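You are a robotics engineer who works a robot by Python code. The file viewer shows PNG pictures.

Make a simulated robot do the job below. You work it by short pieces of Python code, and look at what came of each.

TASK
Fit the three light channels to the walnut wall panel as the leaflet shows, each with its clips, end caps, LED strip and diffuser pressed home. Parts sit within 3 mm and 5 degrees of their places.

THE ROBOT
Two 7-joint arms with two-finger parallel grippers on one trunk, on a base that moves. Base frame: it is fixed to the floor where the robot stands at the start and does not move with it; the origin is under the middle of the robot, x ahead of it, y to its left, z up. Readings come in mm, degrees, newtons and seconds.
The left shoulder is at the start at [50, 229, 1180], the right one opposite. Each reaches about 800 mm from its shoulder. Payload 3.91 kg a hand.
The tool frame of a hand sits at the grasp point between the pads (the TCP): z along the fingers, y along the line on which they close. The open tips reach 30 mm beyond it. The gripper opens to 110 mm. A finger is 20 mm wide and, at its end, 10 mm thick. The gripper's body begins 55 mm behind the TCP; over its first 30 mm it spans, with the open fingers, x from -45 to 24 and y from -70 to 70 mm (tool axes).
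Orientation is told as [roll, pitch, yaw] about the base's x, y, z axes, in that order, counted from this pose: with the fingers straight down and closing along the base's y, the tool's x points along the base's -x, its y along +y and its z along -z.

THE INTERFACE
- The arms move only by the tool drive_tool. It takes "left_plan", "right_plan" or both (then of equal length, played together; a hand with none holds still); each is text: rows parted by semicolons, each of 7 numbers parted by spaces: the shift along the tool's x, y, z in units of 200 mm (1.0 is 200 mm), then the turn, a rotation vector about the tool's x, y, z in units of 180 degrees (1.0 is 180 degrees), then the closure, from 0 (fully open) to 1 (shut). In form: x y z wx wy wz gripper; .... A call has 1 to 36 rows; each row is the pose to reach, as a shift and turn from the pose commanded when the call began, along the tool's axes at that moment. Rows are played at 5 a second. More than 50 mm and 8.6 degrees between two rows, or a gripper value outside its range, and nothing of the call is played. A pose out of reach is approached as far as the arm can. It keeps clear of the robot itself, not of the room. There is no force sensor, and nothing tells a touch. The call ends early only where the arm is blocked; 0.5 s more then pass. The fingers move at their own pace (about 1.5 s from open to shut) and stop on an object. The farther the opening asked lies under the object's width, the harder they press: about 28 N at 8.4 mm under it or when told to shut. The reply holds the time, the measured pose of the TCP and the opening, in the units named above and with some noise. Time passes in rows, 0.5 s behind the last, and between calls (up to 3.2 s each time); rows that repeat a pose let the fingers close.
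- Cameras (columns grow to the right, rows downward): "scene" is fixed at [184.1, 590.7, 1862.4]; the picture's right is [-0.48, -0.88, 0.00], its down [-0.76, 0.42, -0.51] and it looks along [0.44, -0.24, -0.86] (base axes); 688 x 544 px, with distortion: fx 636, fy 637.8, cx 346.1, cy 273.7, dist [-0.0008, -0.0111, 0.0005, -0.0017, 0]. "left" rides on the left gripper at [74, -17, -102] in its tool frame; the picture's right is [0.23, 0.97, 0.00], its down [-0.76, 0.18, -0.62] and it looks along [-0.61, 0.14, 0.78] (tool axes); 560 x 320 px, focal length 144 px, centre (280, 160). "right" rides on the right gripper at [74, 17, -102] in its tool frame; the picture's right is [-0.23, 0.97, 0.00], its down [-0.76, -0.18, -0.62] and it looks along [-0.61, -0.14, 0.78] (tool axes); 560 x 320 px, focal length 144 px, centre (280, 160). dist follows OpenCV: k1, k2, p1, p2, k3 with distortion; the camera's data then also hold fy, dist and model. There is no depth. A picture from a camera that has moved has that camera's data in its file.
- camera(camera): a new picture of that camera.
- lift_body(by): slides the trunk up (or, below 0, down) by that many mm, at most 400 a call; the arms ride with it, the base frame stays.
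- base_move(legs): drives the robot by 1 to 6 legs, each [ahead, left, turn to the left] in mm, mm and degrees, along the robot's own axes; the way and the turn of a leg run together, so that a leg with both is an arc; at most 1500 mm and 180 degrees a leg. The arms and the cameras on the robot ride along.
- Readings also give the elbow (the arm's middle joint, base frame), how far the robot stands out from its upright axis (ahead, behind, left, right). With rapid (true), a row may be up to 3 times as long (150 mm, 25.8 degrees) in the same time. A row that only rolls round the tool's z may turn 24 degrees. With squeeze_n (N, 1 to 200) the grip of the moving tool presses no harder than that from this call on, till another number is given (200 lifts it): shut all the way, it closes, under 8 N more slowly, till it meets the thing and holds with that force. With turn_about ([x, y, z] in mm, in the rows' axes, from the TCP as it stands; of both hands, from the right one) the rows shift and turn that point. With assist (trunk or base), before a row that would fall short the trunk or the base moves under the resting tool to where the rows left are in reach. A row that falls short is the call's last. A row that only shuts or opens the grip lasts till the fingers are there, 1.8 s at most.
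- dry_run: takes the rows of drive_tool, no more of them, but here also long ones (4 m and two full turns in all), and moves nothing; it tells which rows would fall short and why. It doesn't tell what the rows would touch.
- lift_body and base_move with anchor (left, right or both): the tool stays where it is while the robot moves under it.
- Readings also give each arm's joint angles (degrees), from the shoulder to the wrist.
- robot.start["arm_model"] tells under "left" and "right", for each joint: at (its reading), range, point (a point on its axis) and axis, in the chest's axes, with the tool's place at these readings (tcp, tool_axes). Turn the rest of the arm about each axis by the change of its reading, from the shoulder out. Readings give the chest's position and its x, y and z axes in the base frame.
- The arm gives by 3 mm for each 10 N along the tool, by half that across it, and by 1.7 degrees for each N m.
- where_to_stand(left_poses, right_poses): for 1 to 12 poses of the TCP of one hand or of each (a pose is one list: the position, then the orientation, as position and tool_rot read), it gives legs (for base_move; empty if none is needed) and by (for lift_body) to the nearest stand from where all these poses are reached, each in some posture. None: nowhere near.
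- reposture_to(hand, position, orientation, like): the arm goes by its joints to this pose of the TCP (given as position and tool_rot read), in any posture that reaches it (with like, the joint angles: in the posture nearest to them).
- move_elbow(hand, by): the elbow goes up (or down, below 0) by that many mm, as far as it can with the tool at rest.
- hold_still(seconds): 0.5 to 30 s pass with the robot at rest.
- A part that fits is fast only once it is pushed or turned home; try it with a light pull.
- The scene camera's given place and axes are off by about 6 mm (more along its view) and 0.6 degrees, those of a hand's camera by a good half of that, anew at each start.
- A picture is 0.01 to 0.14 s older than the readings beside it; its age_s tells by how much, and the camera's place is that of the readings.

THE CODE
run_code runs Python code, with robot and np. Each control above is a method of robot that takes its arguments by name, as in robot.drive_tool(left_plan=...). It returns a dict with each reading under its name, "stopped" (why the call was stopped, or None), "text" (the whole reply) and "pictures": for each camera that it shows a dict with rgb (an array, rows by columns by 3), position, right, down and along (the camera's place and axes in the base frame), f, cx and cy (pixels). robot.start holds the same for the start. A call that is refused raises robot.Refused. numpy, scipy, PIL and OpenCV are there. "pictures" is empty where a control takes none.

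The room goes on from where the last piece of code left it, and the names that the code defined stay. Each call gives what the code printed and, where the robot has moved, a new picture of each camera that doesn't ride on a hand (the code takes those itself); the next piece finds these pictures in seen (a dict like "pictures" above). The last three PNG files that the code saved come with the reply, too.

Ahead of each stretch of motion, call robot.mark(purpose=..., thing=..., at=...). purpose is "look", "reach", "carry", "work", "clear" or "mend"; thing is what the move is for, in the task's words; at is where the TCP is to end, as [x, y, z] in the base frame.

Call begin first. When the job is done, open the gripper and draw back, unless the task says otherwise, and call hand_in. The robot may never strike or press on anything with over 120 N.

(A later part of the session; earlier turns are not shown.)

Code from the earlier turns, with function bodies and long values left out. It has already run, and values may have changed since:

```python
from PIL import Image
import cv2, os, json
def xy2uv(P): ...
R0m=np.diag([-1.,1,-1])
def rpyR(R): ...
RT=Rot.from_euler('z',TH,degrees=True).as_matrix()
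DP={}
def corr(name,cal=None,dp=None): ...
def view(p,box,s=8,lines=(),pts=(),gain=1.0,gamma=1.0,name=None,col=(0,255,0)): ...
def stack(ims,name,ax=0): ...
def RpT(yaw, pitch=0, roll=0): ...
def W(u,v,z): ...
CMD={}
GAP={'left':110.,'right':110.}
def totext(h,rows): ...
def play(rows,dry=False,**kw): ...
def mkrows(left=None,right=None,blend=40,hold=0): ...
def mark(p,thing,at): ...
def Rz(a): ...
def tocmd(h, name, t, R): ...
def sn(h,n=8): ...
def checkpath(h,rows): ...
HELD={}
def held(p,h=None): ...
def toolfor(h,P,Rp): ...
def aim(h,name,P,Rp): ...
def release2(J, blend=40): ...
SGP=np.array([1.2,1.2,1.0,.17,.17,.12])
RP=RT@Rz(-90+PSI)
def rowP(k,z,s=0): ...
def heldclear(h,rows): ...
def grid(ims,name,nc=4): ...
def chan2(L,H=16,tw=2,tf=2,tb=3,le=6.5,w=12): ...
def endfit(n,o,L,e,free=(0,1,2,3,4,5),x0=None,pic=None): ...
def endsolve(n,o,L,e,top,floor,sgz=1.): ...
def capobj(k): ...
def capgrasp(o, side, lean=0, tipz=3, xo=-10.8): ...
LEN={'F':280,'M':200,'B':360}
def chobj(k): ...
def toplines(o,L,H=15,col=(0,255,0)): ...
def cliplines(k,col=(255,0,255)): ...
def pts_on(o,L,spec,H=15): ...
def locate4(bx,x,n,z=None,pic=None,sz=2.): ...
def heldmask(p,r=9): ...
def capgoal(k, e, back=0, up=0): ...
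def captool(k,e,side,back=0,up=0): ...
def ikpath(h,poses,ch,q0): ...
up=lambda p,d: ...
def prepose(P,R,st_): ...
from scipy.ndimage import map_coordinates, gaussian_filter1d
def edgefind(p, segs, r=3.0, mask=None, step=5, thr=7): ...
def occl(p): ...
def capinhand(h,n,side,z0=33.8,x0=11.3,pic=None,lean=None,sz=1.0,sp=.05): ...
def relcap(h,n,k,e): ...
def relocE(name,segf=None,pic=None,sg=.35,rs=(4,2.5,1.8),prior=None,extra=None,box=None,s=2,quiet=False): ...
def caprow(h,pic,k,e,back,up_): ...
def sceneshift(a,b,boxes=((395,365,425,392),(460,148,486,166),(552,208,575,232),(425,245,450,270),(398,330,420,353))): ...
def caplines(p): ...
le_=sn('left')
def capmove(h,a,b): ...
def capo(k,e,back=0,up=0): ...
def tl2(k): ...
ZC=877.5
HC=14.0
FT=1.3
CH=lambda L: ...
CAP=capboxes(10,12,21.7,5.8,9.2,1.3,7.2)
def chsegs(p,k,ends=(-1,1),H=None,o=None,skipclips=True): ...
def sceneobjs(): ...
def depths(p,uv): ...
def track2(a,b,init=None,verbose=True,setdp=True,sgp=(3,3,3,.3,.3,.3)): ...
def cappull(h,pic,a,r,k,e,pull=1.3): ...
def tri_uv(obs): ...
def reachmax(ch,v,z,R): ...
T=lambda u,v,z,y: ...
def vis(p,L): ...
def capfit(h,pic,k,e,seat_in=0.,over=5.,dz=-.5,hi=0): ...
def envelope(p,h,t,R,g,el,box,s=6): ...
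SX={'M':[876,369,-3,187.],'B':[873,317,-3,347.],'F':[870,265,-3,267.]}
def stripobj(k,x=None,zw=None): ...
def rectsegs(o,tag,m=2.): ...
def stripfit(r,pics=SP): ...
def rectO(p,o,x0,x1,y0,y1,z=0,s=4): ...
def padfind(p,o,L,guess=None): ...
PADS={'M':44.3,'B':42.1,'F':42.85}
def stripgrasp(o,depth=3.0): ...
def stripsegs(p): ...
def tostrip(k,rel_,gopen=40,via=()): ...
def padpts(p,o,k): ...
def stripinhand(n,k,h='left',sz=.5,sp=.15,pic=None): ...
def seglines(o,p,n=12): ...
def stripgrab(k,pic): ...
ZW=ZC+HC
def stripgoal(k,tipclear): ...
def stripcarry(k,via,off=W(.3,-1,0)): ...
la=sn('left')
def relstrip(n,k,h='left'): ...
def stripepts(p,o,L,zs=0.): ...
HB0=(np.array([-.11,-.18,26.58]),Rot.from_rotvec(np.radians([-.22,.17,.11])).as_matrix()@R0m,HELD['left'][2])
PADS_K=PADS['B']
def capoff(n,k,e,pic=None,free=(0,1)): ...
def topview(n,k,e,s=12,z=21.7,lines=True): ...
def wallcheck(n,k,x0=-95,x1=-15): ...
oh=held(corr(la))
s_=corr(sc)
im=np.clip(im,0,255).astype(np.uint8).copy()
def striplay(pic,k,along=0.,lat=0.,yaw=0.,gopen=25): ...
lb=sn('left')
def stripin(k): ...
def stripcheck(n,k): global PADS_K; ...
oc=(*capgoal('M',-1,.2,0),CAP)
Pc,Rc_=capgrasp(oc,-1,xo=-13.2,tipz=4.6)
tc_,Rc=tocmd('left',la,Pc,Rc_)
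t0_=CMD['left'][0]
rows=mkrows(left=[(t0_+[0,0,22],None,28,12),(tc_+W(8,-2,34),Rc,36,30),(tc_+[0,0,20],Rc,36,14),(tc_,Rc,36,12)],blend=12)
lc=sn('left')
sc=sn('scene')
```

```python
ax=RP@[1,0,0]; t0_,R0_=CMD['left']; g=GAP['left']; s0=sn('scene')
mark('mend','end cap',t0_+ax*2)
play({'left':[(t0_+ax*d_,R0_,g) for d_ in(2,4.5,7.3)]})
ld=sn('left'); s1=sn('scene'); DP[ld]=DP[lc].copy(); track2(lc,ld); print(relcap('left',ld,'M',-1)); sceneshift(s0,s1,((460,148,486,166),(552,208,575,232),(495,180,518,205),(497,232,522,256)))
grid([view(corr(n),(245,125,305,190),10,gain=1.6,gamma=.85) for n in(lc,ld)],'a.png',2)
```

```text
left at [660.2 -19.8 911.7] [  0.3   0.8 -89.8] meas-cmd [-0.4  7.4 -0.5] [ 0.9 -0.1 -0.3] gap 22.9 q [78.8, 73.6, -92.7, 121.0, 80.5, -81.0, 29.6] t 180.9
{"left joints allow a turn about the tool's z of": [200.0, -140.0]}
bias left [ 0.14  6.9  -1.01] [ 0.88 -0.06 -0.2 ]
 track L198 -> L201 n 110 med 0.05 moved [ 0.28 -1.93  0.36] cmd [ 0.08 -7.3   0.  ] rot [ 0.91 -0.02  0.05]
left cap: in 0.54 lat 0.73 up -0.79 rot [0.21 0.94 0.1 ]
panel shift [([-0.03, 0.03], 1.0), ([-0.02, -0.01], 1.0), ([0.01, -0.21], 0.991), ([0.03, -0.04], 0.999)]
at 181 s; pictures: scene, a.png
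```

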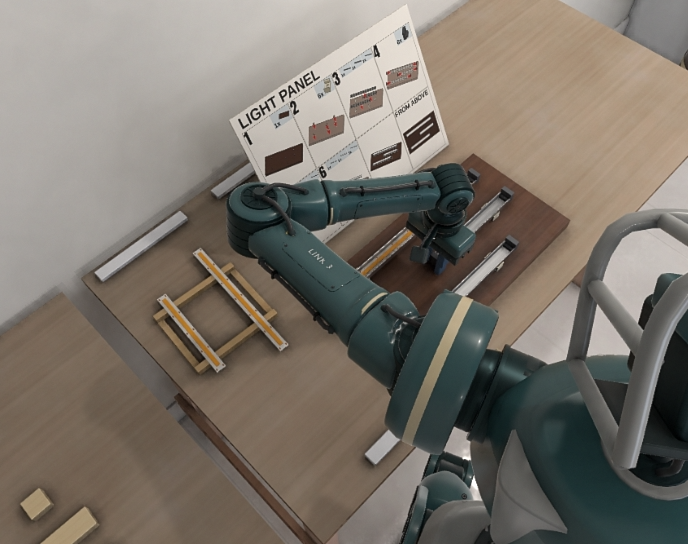

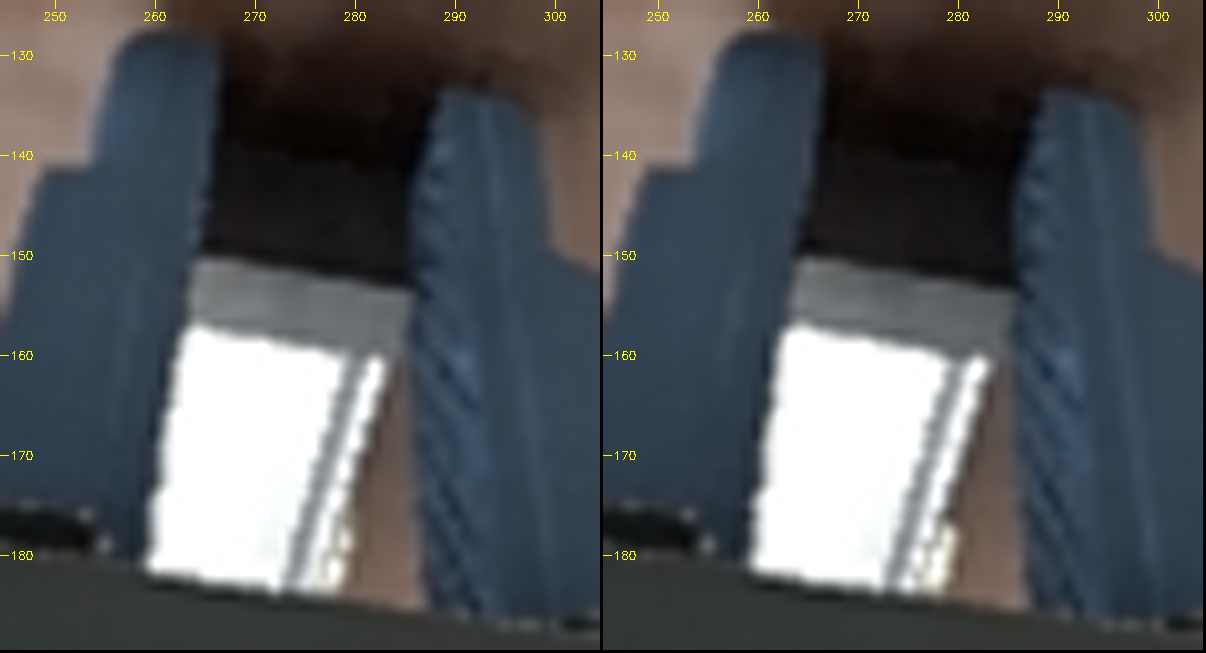

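```python
def prof(n,k,z,y0,y1,x0,x1):
    o=(rowP(k,ZC,LEN[k]/2),RP,None); im,ok,xs,ys=rectO(corr(n),o,x0,x1,y0,y1,z,10); return xs,im.mean(0)
def edge_at(xs,g,a,b,sign=1):
    d=np.gradient(gaussian_filter1d(g,3))*sign; m=(xs>a)&(xs<b); d=d*m; w=np.clip(d-.5*d.max(),0,None); return xs@w/w.sum()
ims=[]
for n,k in[('L168','F'),('L169','F'),('L182','M'),('L183','M'),(lc,'M'),(ld,'M')]:
    xs,g=prof(n,k,21.7,-7,7,-16,6); e1=edge_at(xs,g.mean(1),-14,-7)
    xs,g=prof(n,k,10,13,14.6,25,45); e2=edge_at(xs,g.mean(1),30,42)
    print(n,k,'cap outer top edge %.2f clip start %.2f distance %.2f'%(e1,e2,e2-e1))
    im=rectO(corr(n),(rowP(k,ZC,LEN[k]/2),RP,None),-20,50,-18,20,10,8)[0]; ims.append(np.clip(im*1.3,0,255).astype(np.uint8))
grid(ims,'a.png',2)
```

```text
L168 F cap outer top edge -8.07 clip start 37.40 distance 45.47
L169 F cap outer top edge -8.17 clip start 36.53 distance 44.70
L182 M cap outer top edge -8.91 clip start 36.61 distance 45.52
L183 M cap outer top edge -8.95 clip start 36.68 distance 45.63
L198 M cap outer top edge -11.03 clip start 35.48 distance 46.51
L201 M cap outer top edge -9.09 clip start 37.29 distance 46.37
at 181 s; pictures: a.png
```

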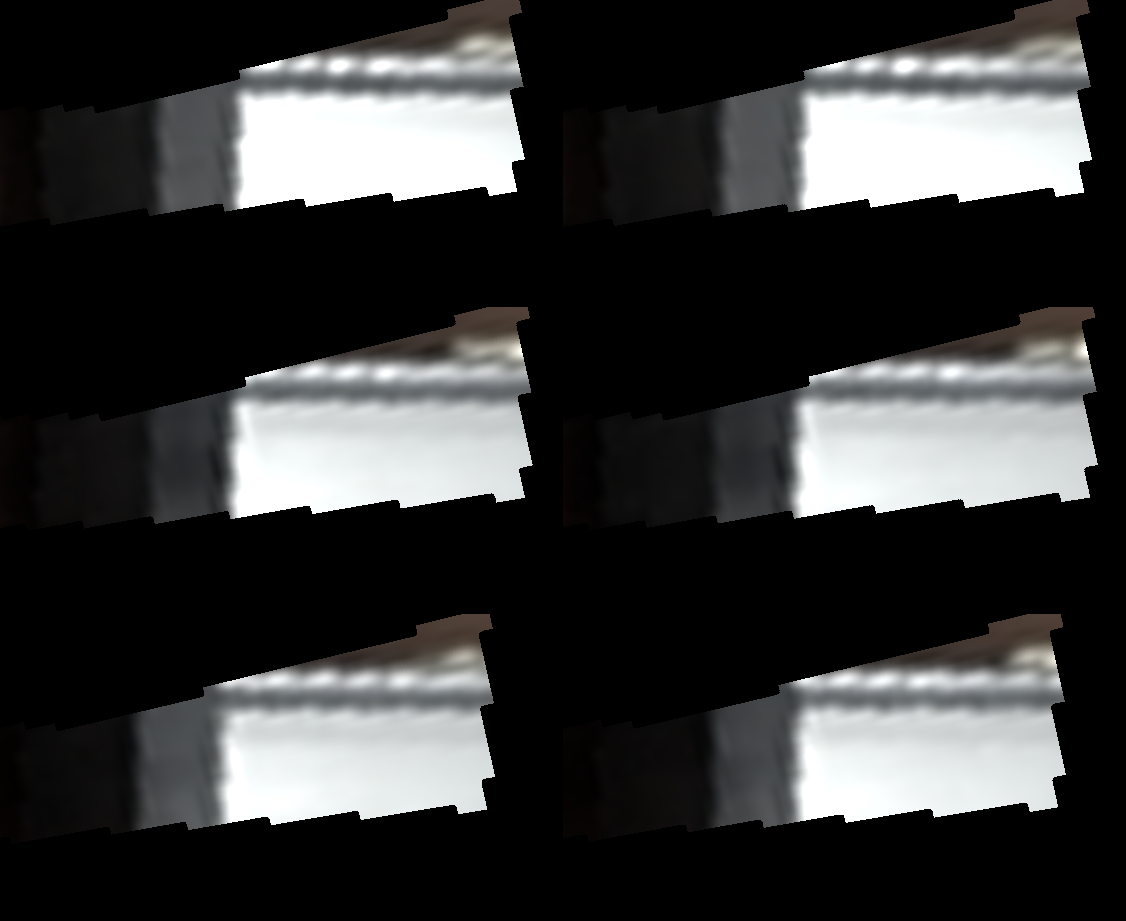

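```python
play({'left':[(t0_+ax*d_,R0_,g) for d_ in(2.5,.15)]})
le_=sn('left'); track2(ld,le_); print(relcap('left',le_,'M',-1))
for n in(ld,le_):
    xs,g_=prof(n,'M',21.7,-7,7,-16,6); print(n,'cap top edge %.2f'%edge_at(xs,g_.mean(1),-14,-7))
grid([view(corr(n),(245,125,305,190),10,gain=1.6,gamma=.85) for n in(lc,ld,le_)],'a.png',3)
```

```text
Traceback (most recent call last):
  File "code171", line 1, in <module>
    play({'left':[(t0_+ax*d_,R0_,g) for d_ in(2.5,.15)]})
    ~~~~^^^^^^^^^^^^^^^^^^^^^^^^^^^^^^^^^^^^^^^^^^^^^^^^^
  File "code14", line 52, in play
    r=upd(robot.drive_tool(**{h+'_plan':totext(h,rows[h][a:a+36]) for h in rows},**kw))
                                        ~~~~~~^^^^^^^^^^^^^^^^^^^
  File "code14", line 44, in totext
    out.append(' '.join('%.5f'%x for x in [*d,*w,min(1,max(0,1-g/110))]))
                                                       ~~~^^^^^^^^^^^
ValueError: The truth value of an array with more than one element is ambiguous. Use a.any() or a.all()
at 181 s; pictures: none, as the robot has not moved
```

```python
play({'left':[(t0_+ax*d_,R0_,12) for d_ in(2.5,.15)]})
le_=sn('left'); track2(ld,le_); print(relcap('left',le_,'M',-1))
for n in(ld,le_):
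    xs,g_=prof(n,'M',21.7,-7,7,-16,6); print(n,'cap top edge %.2f'%edge_at(xs,g_.mean(1),-14,-7))
grid([view(corr(n),(245,125,305,190),10,gain=1.6,gamma=.85) for n in(lc,ld,le_)],'a.png',3)
```

```text
left at [660.2 -19.6 911.6] [  0.4   0.1 -89.7] meas-cmd [-0.3  0.5 -0.6] [ 0.2 -0.2 -0.2] gap 22.9 q [78.6, 74.4, -92.6, 121.8, 80.0, -80.4, 29.7] t 181.5
{"left joints allow a turn about the tool's z of": [200.0, -140.0]}
bias left [ 0.55 -0.74 -0.69] [ 0.18 -0.16 -0.2 ]
 track L201 -> L203 n 115 med 0.04 moved [-0.04  0.27 -0.16] cmd [-0.07  7.15  0.  ] rot [-0.62 -0.03 -0.07]
left cap: in 0.66 lat 0.69 up -0.80 rot [0.24 0.32 0.03]
L201 cap top edge -9.09
L203 cap top edge -9.29
at 182 s; pictures: scene, a.png
```

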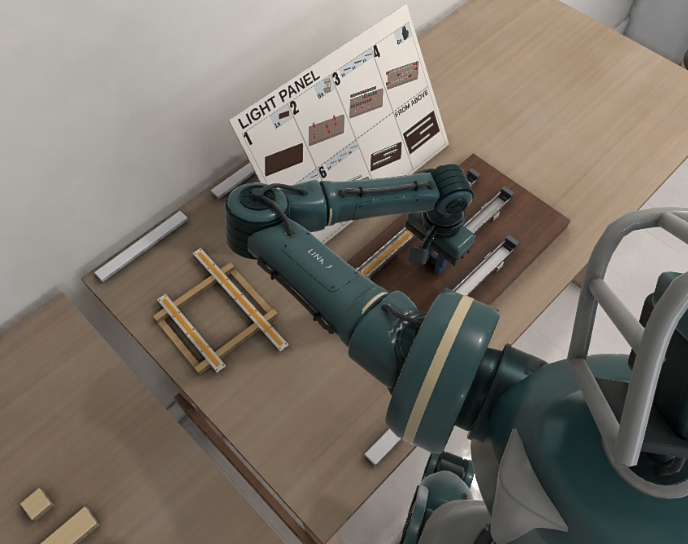

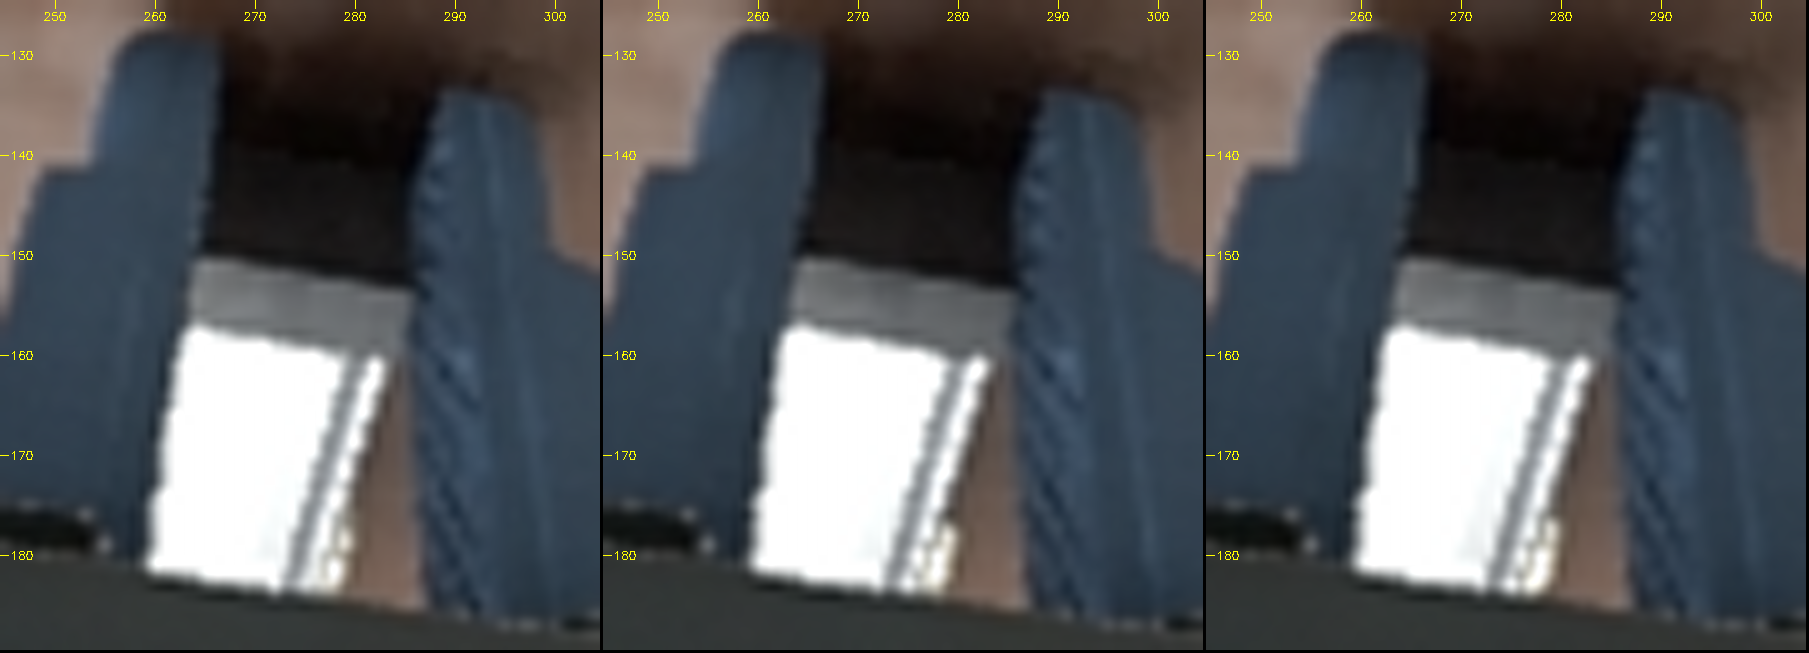

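```python
GP=26; TIP=32.
def presspose(k,s,ztip): return rowP(k,ztip+TIP,s)+RP@[0,GP/2+5,0],RP@R0m
print(rpyR(RT.T@presspose('B',0,900)[1]))
tp,Rp_=tocmd('left',le_,*presspose('B',0,ZW+5))
rows=release2({'left':(t0_+ax*1.5,R0_,36,[(t0_+ax*1.5+[0,0,31],R0_,36,16),(tp+W(-14,3,14),Rp_,GP,30),(tp,Rp_,GP,14)])},blend=12); print([np.round(xy2uv(r_[0])).tolist() for r_ in rows['left']])
mark('reach','long LED strip',tp); play(rows); HELD['left']=None
la=sn('left'); sc=sn('scene'); relocE(la,prior=SGP*np.array([2,2,1,1,1,2])); capoff(la,'M',-1); capoff(sc,'M',-1); capoff(sc,'M',1); stripcheck(la,'B')
grid([view(corr(la),(140,0,370,200),4,gain=1.3),topview(sc,'M',-1,9),topview(sc,'M',1,9)],'a.png',2)
```

```text
[  0.    0.  -89.4]
[[661.0, -21.0, 912.0], [661.0, -21.0, 912.0], [661.0, -21.0, 921.0], [661.0, -22.0, 936.0], [682.0, -27.0, 943.0], [711.0, -33.0, 943.0], [739.0, -40.0, 941.0], [749.0, -42.0, 933.0], [754.0, -43.0, 928.0]]
left at [754.3 -42.8 928.4] [  0.   -0.1 -89.9] meas-cmd [ 0.8  0.3 -0. ] [ 0.1 -0.  -0.3] gap 26.7 q [79.5, 75.8, -88.6, 104.7, 85.2, -82.1, 10.5] t 183.9
{"left joints allow a turn about the tool's z of": [180.0, -160.0]}
bias left [0.67 0.61 0.33] [ 0.12 -0.04 -0.29]
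L204 tool [753.66 -42.54 928.43] [ -0.14  -0.11 -89.35] dp [-0.58 -0.   -0.32 -0.04  0.15  0.51  0.24] {'Bw-1': (20, -0.13), 'Bw1': (20, 0.0), 'Fw-1': (26, -0.12), 'Fw1': (22, 0.08), 'Mw-1': (9, 0.15), 'Mw1': (8, -0.12)}
L204 cap M -1 appears shifted right 1.40 far -0.63
S205 cap M -1 appears shifted right -0.28 far -0.76
S205 cap M 1 appears shifted right 0.01 far -1.12
L204 stripe n 20 x -101..-9 y0 0.22 slope 0.12 width 8.16 pads [1.01 1.39 0.94 1.51]
at 184 s; pictures: scene, a.png
```

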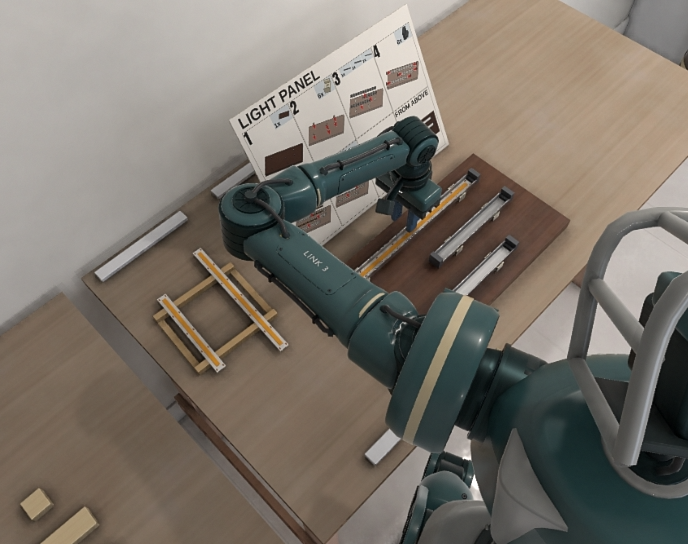

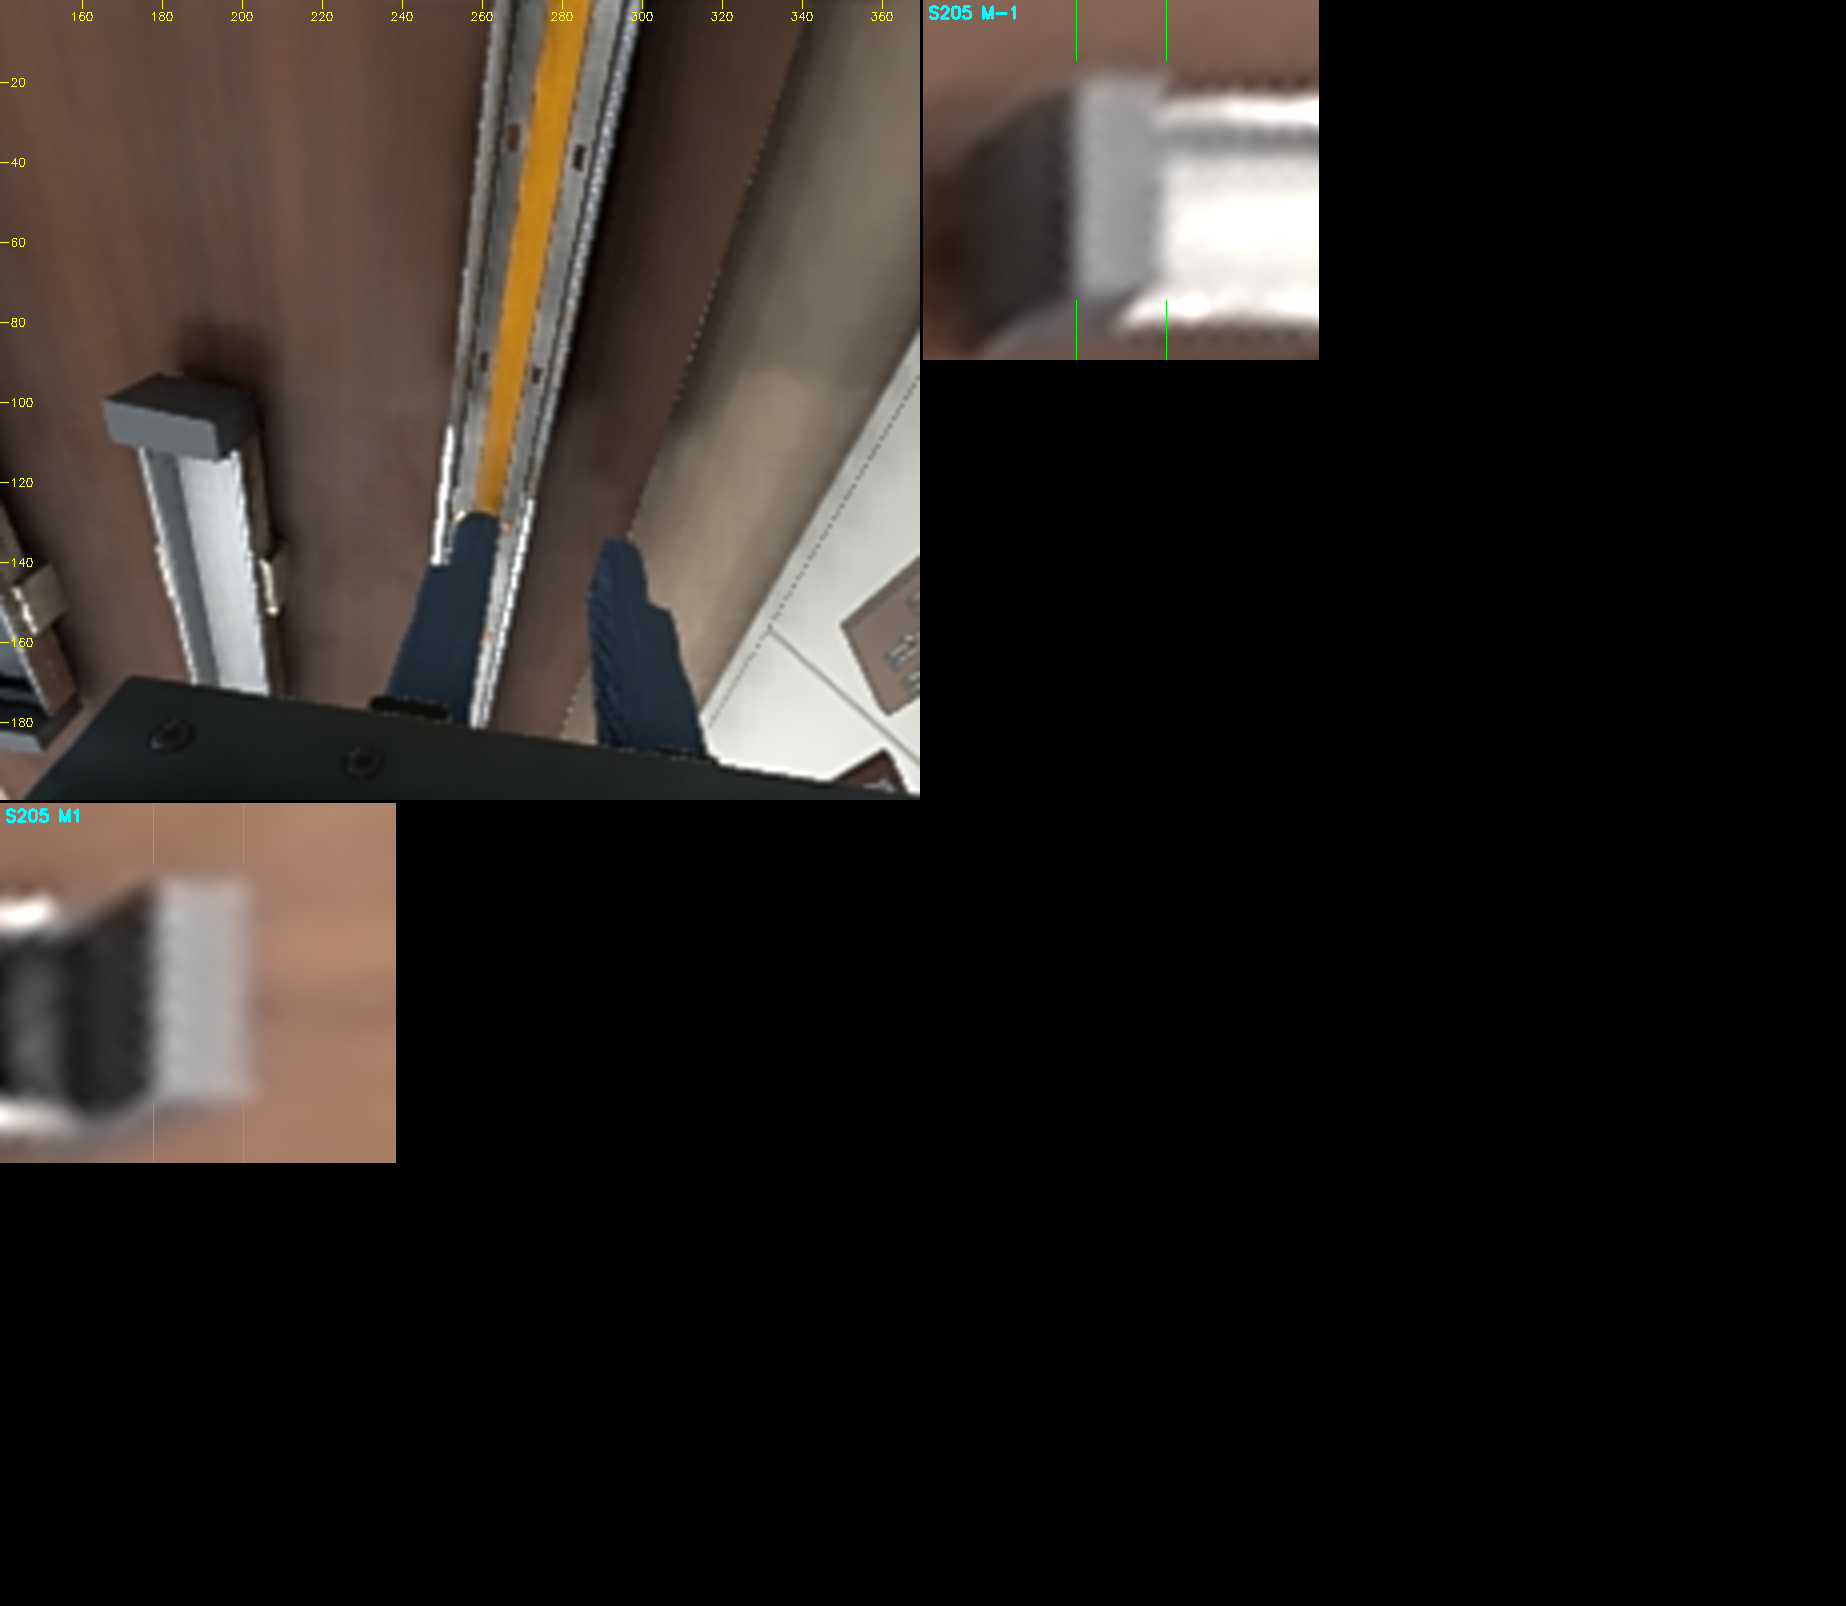

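```python
def pressrows(pic,k,s,zs,g=GP): return [(*tocmd('left',pic,*presspose(k,s,z)),g) for z in zs]
mark('work','long LED strip',presspose('B',0,880.5)[0]); s0=sc
play({'left':pressrows(la,'B',0,(890,884,879,874,869.5))})
lb=sn('left'); s1=sn('scene'); DP[lb]=DP[la].copy(); track2(la,lb); t,R=corr(lb)['tool']; print('tip z',(t+R@[0,-18,TIP])[2].round(2),'force ~',round(((t+R@[0,-18,TIP])[2]-869.5)/.3))
stripcheck(lb,'B')
def stripz(sn_,k,x0,x1):
    global PADS_K
    PADS_K=PADS[k]; o=stripin(k); im,ok,xs,ys=rectO(corr(sn_),o,x0,x1,-9,9,0,4); c=((im[...,0]-im[...,2])/np.maximum(im[...,0],1)).mean(1); c=np.clip(c-(c.max()*.45+c.min()*.55),0,None); return round(float(ys@c/c.sum()),2)
for n in(s0,s1): print(n,[stripz(n,'B',*x) for x in[(-110,-70),(110,160)]])
grid([view(corr(lb),(200,0,340,200),4,gain=1.3)]+[view(corr(n),(440,160,490,210),12,gain=1.2) for n in(s0,s1)],'a.png',3)
```

```text
left at [751.4 -42.8 914.6] [ -0.3  -0.6 -89.8] meas-cmd [-1.6  0.7 13.1] [-0.5  0.4 -0.2] gap 26.2 q [77.4, 75.3, -88.9, 103.9, 84.4, -79.4, 10.3] t 185.1
{"left joints allow a turn about the tool's z of": [180.0, -160.0]}
bias left [-1.05  0.23 12.93] [-0.56  0.38 -0.13]
 track L204 -> L206 n 104 med 0.18 moved [ -1.45  -0.08 -13.9 ] cmd [ -0.57  -0.39 -26.93] rot [-0.56  0.19 -0.01]
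tip z 882.64 force ~ 44
L206 stripe n 17 x -97..-17 y0 -0.21 slope 0.05 width 8.27 pads [ 0.76  0.86 13.26  0.7   0.75]
S205 [1.41, 0.48]
S207 [0.73, -0.23]
at 185 s; pictures: scene, a.png
```

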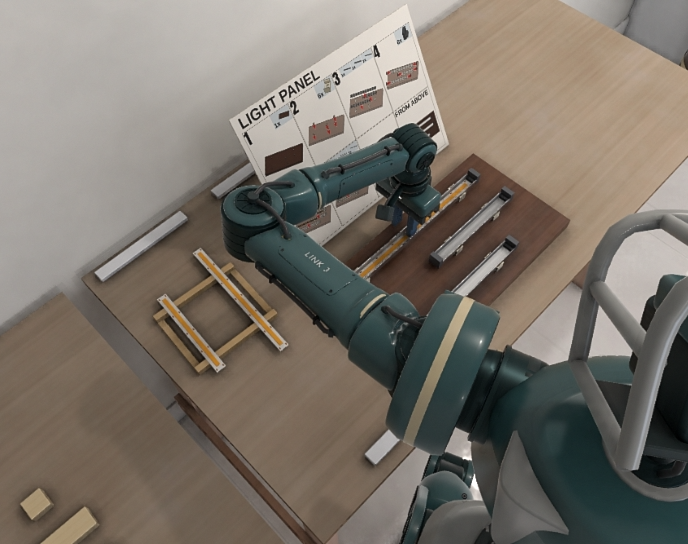

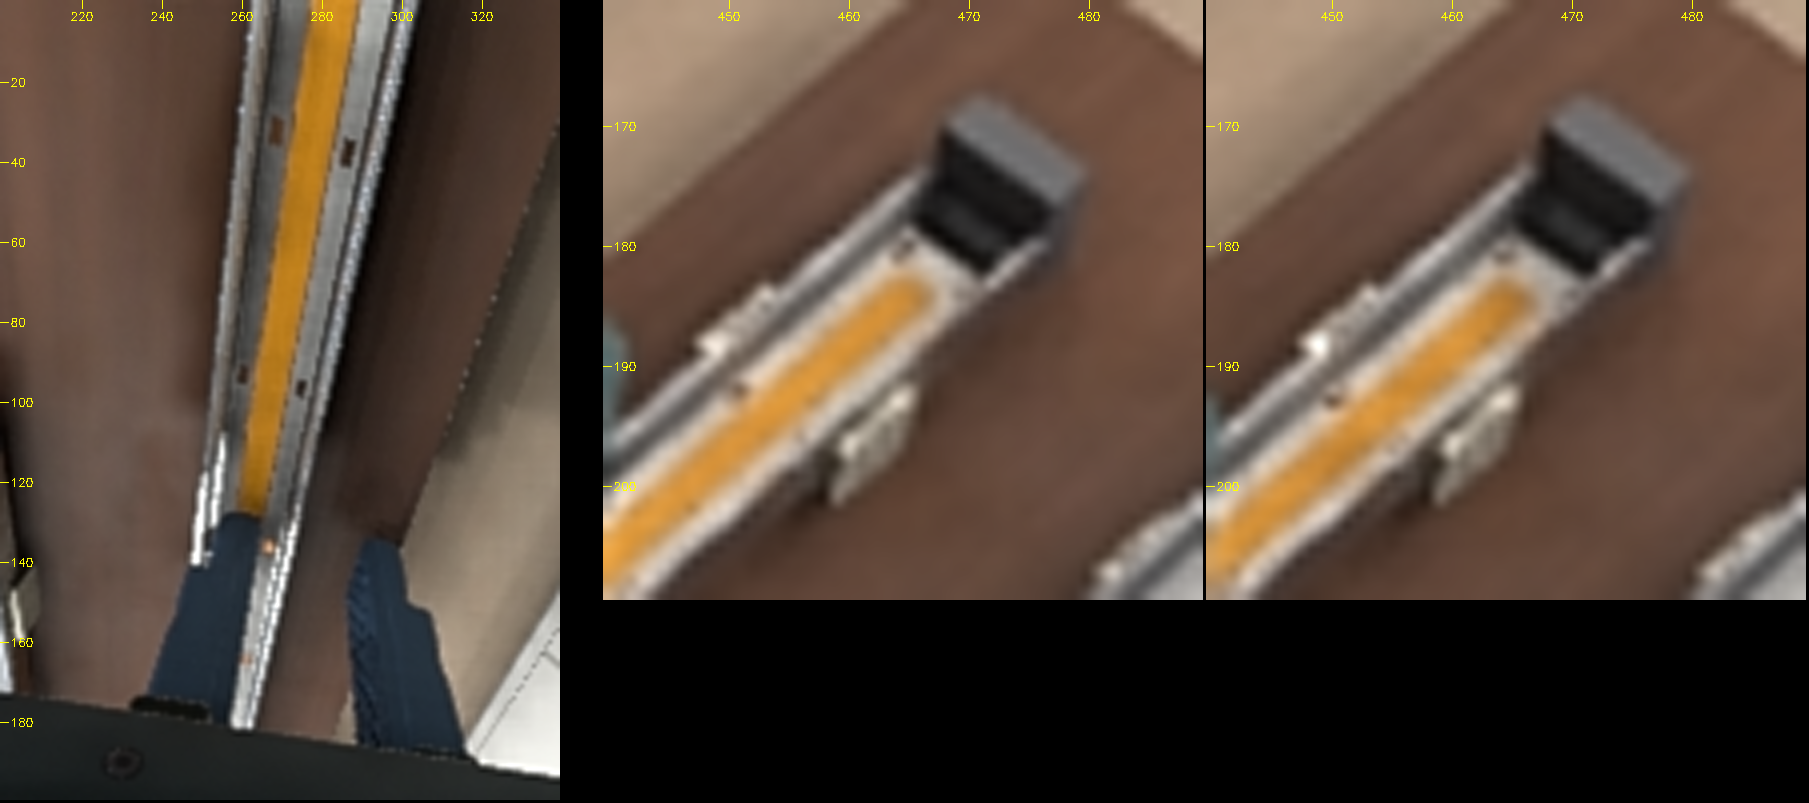

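```python
mark('clear','long LED strip',presspose('B',0,905)[0])
play({'left':pressrows(la,'B',0,(882,893,905))})
lc=sn('left'); s2=sn('scene'); DP[lc]=DP[la].copy(); track2(la,lc); stripcheck(lc,'B')
for n in(s0,s1,s2): print(n,[stripz(n,'B',*x) for x in[(-110,-70),(110,160)]])
```

```text
left at [752.6 -41.8 937.5] [  0.1  -0.2 -89.7] meas-cmd [-0.4  1.8  0.5] [-0.1  0.  -0.1] gap 26.5 q [79.3, 76.1, -87.0, 105.2, 85.5, -83.4, 10.6] t 186.0
{"left joints allow a turn about the tool's z of": [180.0, -160.0]}
bias left [ 0.34  0.93 -0.31] [-0.1  -0.   -0.08]
 track L204 -> L208 n 123 med 0.1 moved [-0.5   0.63  7.69] cmd [-0.57 -0.39  8.57] rot [-0.04 -0.05  0.05]
L208 stripe n 21 x -101..-5 y0 0.12 slope 0.14 width 8.11 pads [0.86 0.72 0.76 0.98]
S205 [1.41, 0.48]
S207 [0.73, -0.23]
S209 [0.77, -0.23]
at 186 s; pictures: scene
```

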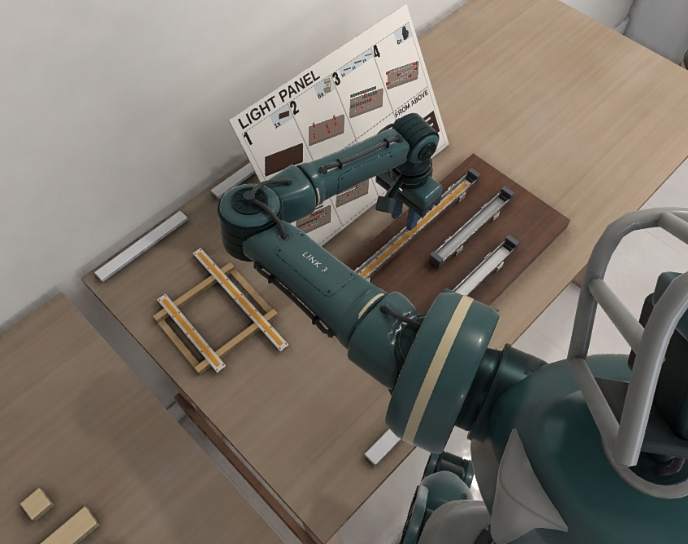

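```python
def gostrip(k,via):
    Ps,Rs=stripgrasp(stripobj(k)); t0_=CMD['left'][0]
    rows=mkrows(left=[(t0_+W(-3,15,16),None,None,30)]+via+[(Ps+W(-14,-24,58),Rs,30),(Ps+W(1.5,0,25),Rs,30,22)],blend=40); w=checkpath('left',rows['left']); print(len(rows['left']))
    assert w['leaf']>30
    mark('reach',{'B':'long','M':'short','F':'medium'}[k]+' LED strip',Ps+[0,0,24]); play(rows)
    a=sn('left'); relocE(a,stripsegs,pic='a.png',box=(100,0,480,200),s=4,rs=(5,2.5,1.8),prior=SGP*np.array([2,2,1.2,1,1,2]))
    print([(s,round(x,2)) for s,x,d in padfind(corr(a),stripobj(k),SX[k][3])]); return a
la=gostrip('F',[(W(775,130,958),RpT(-40),30)])
```

```text
left path clearance {'leaf': 59, 'wall': 212, 'low': 36} ik err 0.0 q end [  79.  124. -100.  106.   91.  -70.   49.]
15
left at [869.2 268.6 913. ] [ 0.   0.2 -3.8] meas-cmd [ 0.6  0.6 -0.1] [ 0.   0.2 -0.4] gap 30.5 q [81.4, 124.0, -100.8, 105.7, 90.1, -71.5, 48.4] t 189.5
{"left joints allow a turn about the tool's z of": [220.0, -120.0]}
bias left [ 0.52 -0.   -0.94] [-0.05  0.24 -0.3 ]
L210 tool [866.96 268.14 911.96] [-0.11  0.24 -3.56] dp [-2.17  0.14 -0.17 -0.04  0.01  0.16  0.26] {'Fw-1': (21, -0.09), 'Fw1': (37, -0.13), 'Me-1': (4, 0.03), 'Mw-1': (33, 0.15), 'Mw1': (33, 0.08)}
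[(-1, -85.69), (-1, -42.76), (-1, 0.22), (-1, 43.07), (1, -85.76), (1, -42.91), (1, 0.34), (1, 43.08)]
at 189 s; pictures: scene, a.png
```

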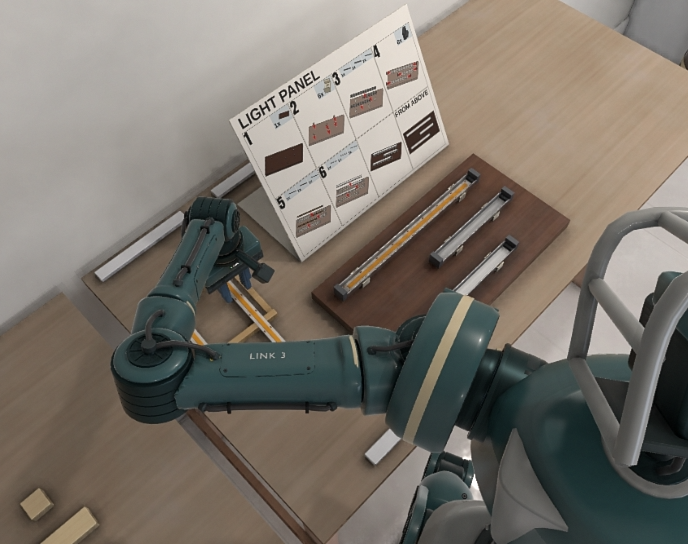

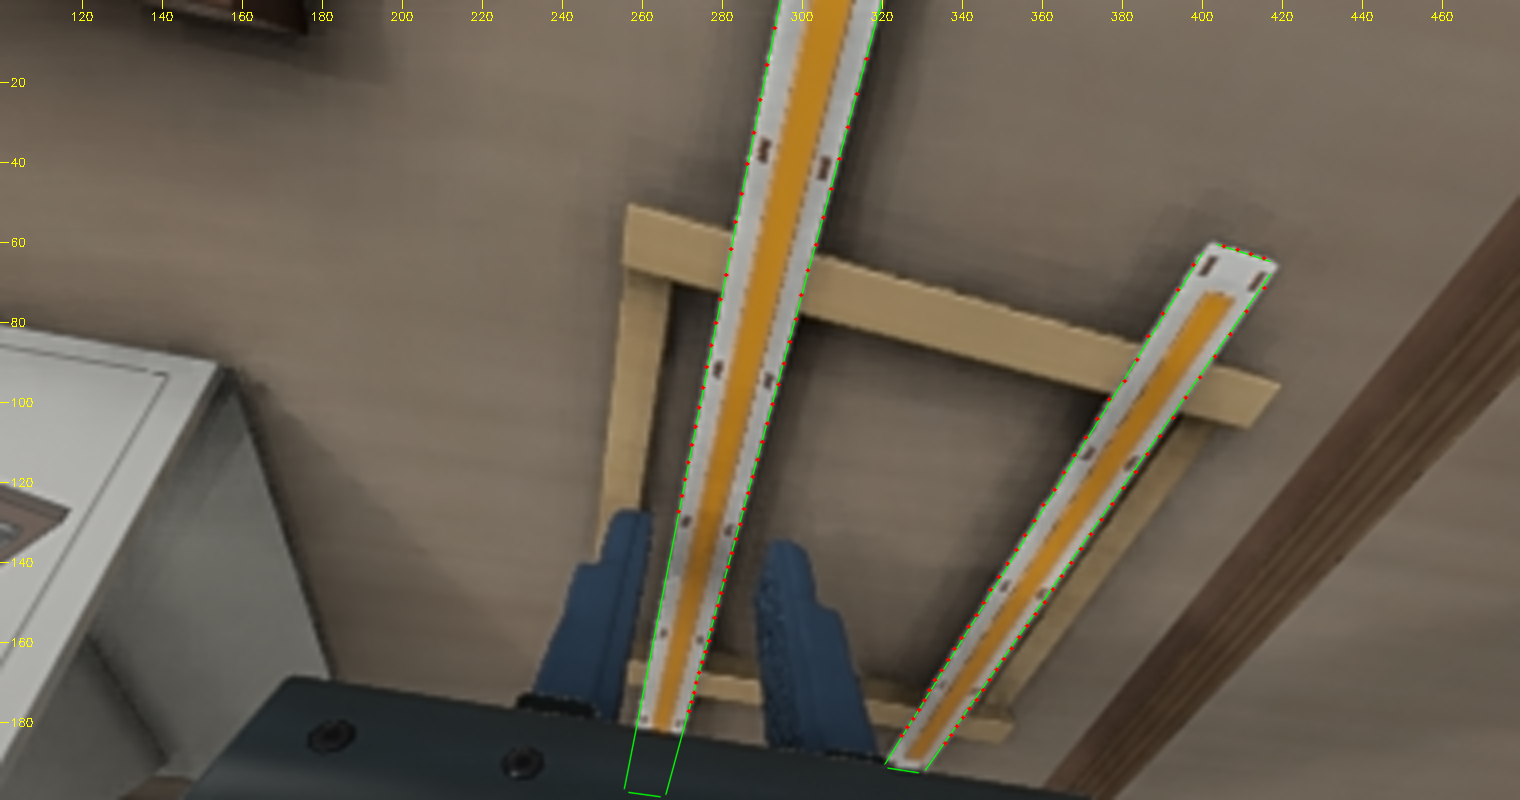

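```python
def stripgrasp(o,depth=2.0): return o[0]+[0,0,-.8-depth+30],RpT(rpyR(RT.T@o[1]@R0m)[2])
def stripgoal(k,tipclear): return rowP(k,ZW+tipclear+TIP-HELD['left'][0][2]),RP
def stripcarry(k,via,off=W(.3,-.5,0)):
    P_,Rl=toolfor('left',*stripgoal(k,5)); tl=P_+off; t0_=CMD['left'][0]
    rows=mkrows(left=[(t0_+[0,0,24],None,None,12),(t0_+W(-25,0,54),RpT(-9),None,30)]+via+[(tl+W(6,3,20),Rl,None,36),(tl,Rl,None,10)],blend=35)
    w=checkpath('left',rows['left']); heldclear('left',rows['left']); return rows,tl
lb=stripgrab('F',la); HF0=HELD['left']
rows,tl=stripcarry('F',[(W(755,230,947),RpT(-50),None),(W(700,40,949),RpT(-80),None)])
r_=robot.dry_run(left_plan=totext('left',rows['left'])); print(r_['text'])
ti,Ri,bx=HELD['left']
for t,R,g in rows['left']: print(np.round(xy2uv(t)),round(rpyR(RT.T@R)[2]),[np.round(xy2uv(t+R@(ti+Ri@[e*132.6,0,0]))).tolist() for e in(-1,1)])
```

```text
left at [868.4 268.7 889.8] [ 0.3 -0.1 -3.2] meas-cmd [-0.4  0.8 -0.4] [0.2 0.1 0.1] gap 16.9 q [81.0, 122.3, -104.8, 104.8, 88.6, -67.3, 49.9] t 191.0
{"left joints allow a turn about the tool's z of": [220.0, -120.0]}
bias left [-0.68 -0.03 -1.07] [0.25 0.15 0.11]
L211 tool [866.88 267.7  888.77] [ 0.34 -0.14 -3.02] dp [-1.21 -0.13 -0.34 -0.02 -0.06  0.16  0.35] {'Me-1': (4, -0.0), 'Mw-1': (29, 0.08), 'Mw1': (29, -0.03)}
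pre [-0.15  0.16 26.9 ]
strip in hand [-0.1  -0.17 26.89] rot [0.45 0.13 0.3 ] chg [ 0.06 -0.33 -0.01  0.11 -0.01 -0.1 ] n 51 5 med 0.16
left path clearance {'leaf': 78, 'wall': 213, 'low': 19} ik err 0.0 q end [ 77.  68. -89. 132.  79. -85.  47.]
held part: leaflet 18, max u 1002
every row is in reach
[869. 268. 897.] -3 [[737.0, 276.0, 870.0], [1001.0, 259.0, 870.0]]
[868. 268. 909.] -3 [[736.0, 276.0, 881.0], [1001.0, 259.0, 882.0]]
[858. 268. 927.] -6 [[726.0, 282.0, 901.0], [990.0, 254.0, 901.0]]
[838. 265. 943.] -11 [[708.0, 292.0, 916.0], [968.0, 238.0, 916.0]]
[821. 258. 945.] -19 [[697.0, 303.0, 918.0], [946.0, 214.0, 918.0]]
[804. 251. 945.] -27 [[687.0, 312.0, 919.0], [922.0, 189.0, 918.0]]
[787. 244. 946.] -35 [[679.0, 320.0, 919.0], [895.0, 167.0, 919.0]]
[772. 235. 946.] -43 [[675.0, 326.0, 920.0], [868.0, 144.0, 919.0]]
[757. 221. 947.] -51 [[674.0, 324.0, 920.0], [840.0, 117.0, 920.0]]
[740. 180. 948.] -58 [[671.0, 292.0, 921.0], [810.0, 67.0, 920.0]]
[728. 137. 948.] -65 [[672.0, 257.0, 921.0], [784.0, 16.0, 921.0]]
[716.  94. 948.] -71 [[674.0, 220.0, 922.0], [757.0, -32.0, 921.0]]
[700.  52. 949.] -78 [[674.0, 182.0, 922.0], [726.0, -78.0, 922.0]]
[672.  28. 949.] -82 [[655.0, 159.0, 922.0], [689.0, -104.0, 922.0]]
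[640.  14. 949.] -85 [[629.0, 146.0, 922.0], [650.0, -119.0, 922.0]]
[607.  -0. 949.] -88 [[603.0, 132.0, 922.0], [611.0, -133.0, 922.0]]
[590.  -8. 942.] -89 [[589.0, 125.0, 915.0], [591.0, -141.0, 915.0]]
[587.  -9. 933.] -89 [[586.0, 123.0, 906.0], [588.0, -142.0, 906.0]]
[586. -10. 929.] -89 [[584.0, 122.0, 902.0], [587.0, -143.0, 902.0]]
at 191 s; pictures: scene, c.png
```

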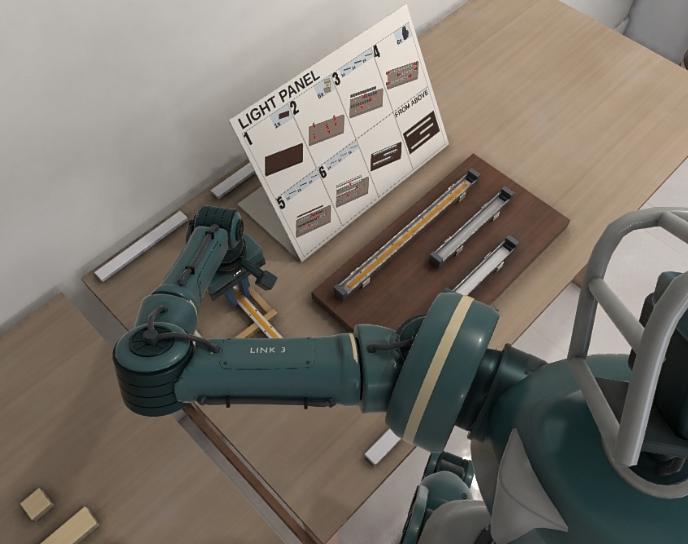

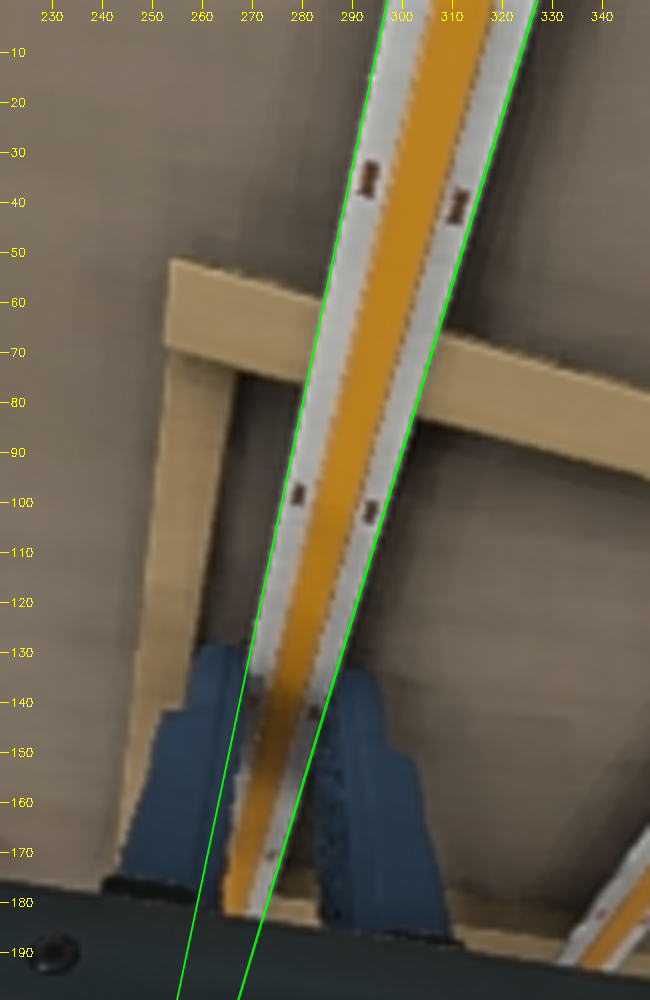

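```python
rows,tl=stripcarry('F',[(W(750,262,947),RpT(-52),None),(W(705,45,949),RpT(-80),None)])
mark('carry','medium LED strip',tl); play(rows); la=sn('left'); sc=sn('scene')
def hoverfix(la,lb,k,refcap=('M',-1)):
    global PADS_K
    PADS_K=PADS[k]; F_=[]
    for n in(lb,la):
        A=stripepts(corr(n),held(corr(n)),SX[k][3]); f_=np.polyfit(A[:,0],A[:,1],1); F_.append(f_); print(n,'stripe y0 %.2f slope %.2f'%(f_[1],np.degrees(f_[0])),[round(x,2) for s,x,d in padfind(corr(n),held(corr(n)),SX[k][3])])
    ti,Ri,bx=HELD['left']; d=F_[1]-F_[0]; HELD['left']=(ti+Ri@[0,d[1],0],Ri@Rz(np.degrees(d[0])),bx)
    relocE(la,pic='a.png',box=(100,0,500,200),s=4,prior=SGP*np.array([2,2,1,1,1,2]))
    y=capoff(la,*refcap,'c.png'); DP[la][:3]-=RP@[y[0],0,0]; capoff(la,*refcap); print(relstrip(la,k))
hoverfix(la,lb,'F')
def sceneend(sc,n,k,e):
    oh=held(corr(n)); L=LEN[k]; x0=e*L/2; im,ok,xs,ys=rectO(corr(sc),(rowP(k,ZC),RP,None),x0-35,x0+35,-20,20,oh[0][2]-ZC,10); im=np.clip(im*1.2,0,255).astype(np.uint8).copy()
    for x in(e*(L/2-7.4),x0,x0+e*10): cv2.line(im,(int((x-xs[0])*10),0),(int((x-xs[0])*10),400),(0,255,0),1)
    for y_ in(-9,9): cv2.line(im,(0,int((20-y_)*10)),(700,int((20-y_)*10)),(0,255,0),1)
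    return im
grid([sceneend(sc,la,'F',1),cv2.resize(wallcheck(la,'F'),None,fx=1.5,fy=1.5,interpolation=cv2.INTER_CUBIC)],'b.png',2)
```

```text
left path clearance {'leaf': 78, 'wall': 213, 'low': 19} ik err 0.0 q end [ 70.  68. -81. 132.  77. -88.  46.]
held part: leaflet 38, max u 1002
left at [585.3  -9.2 927.1] [  0.3  -0.5 -89.3] meas-cmd [-0.3  0.8 -1.4] [-0.4  0.1 -0.2] gap 16.9 q [78.8, 68.0, -91.5, 132.4, 78.3, -84.0, 46.9] t 195.5
{"left joints allow a turn about the tool's z of": [220.0, -120.0]}
bias left [ 0.25  0.15 -1.75] [-0.35  0.15 -0.11]
L211 stripe y0 0.15 slope -0.03 [-85.73, -42.65, -85.75, -42.82, 42.88]
L212 stripe y0 0.21 slope 0.02 [-85.83, -42.74, -85.76, -42.89, 43.07]
L212 tool [586.15  -9.9  926.1 ] [  0.27  -0.5  -88.99] dp [ 0.31  0.   -0.65 -0.03  0.03  0.21  0.18] {'Bw-1': (33, -0.27), 'Bw1': (34, -0.04), 'Mw-1': (4, 0.15), 'Mw1': (5, 0.05)}
L212 cap M -1 appears shifted right -0.11 far 0.10
L212 cap M -1 appears shifted right 0.01 far 0.02
part: right 0.65 far 0.82 above wall top 7.71 rot [-0.18 -0.38  0.16]
at 195 s; pictures: scene, a.png, c.png, b.png
```

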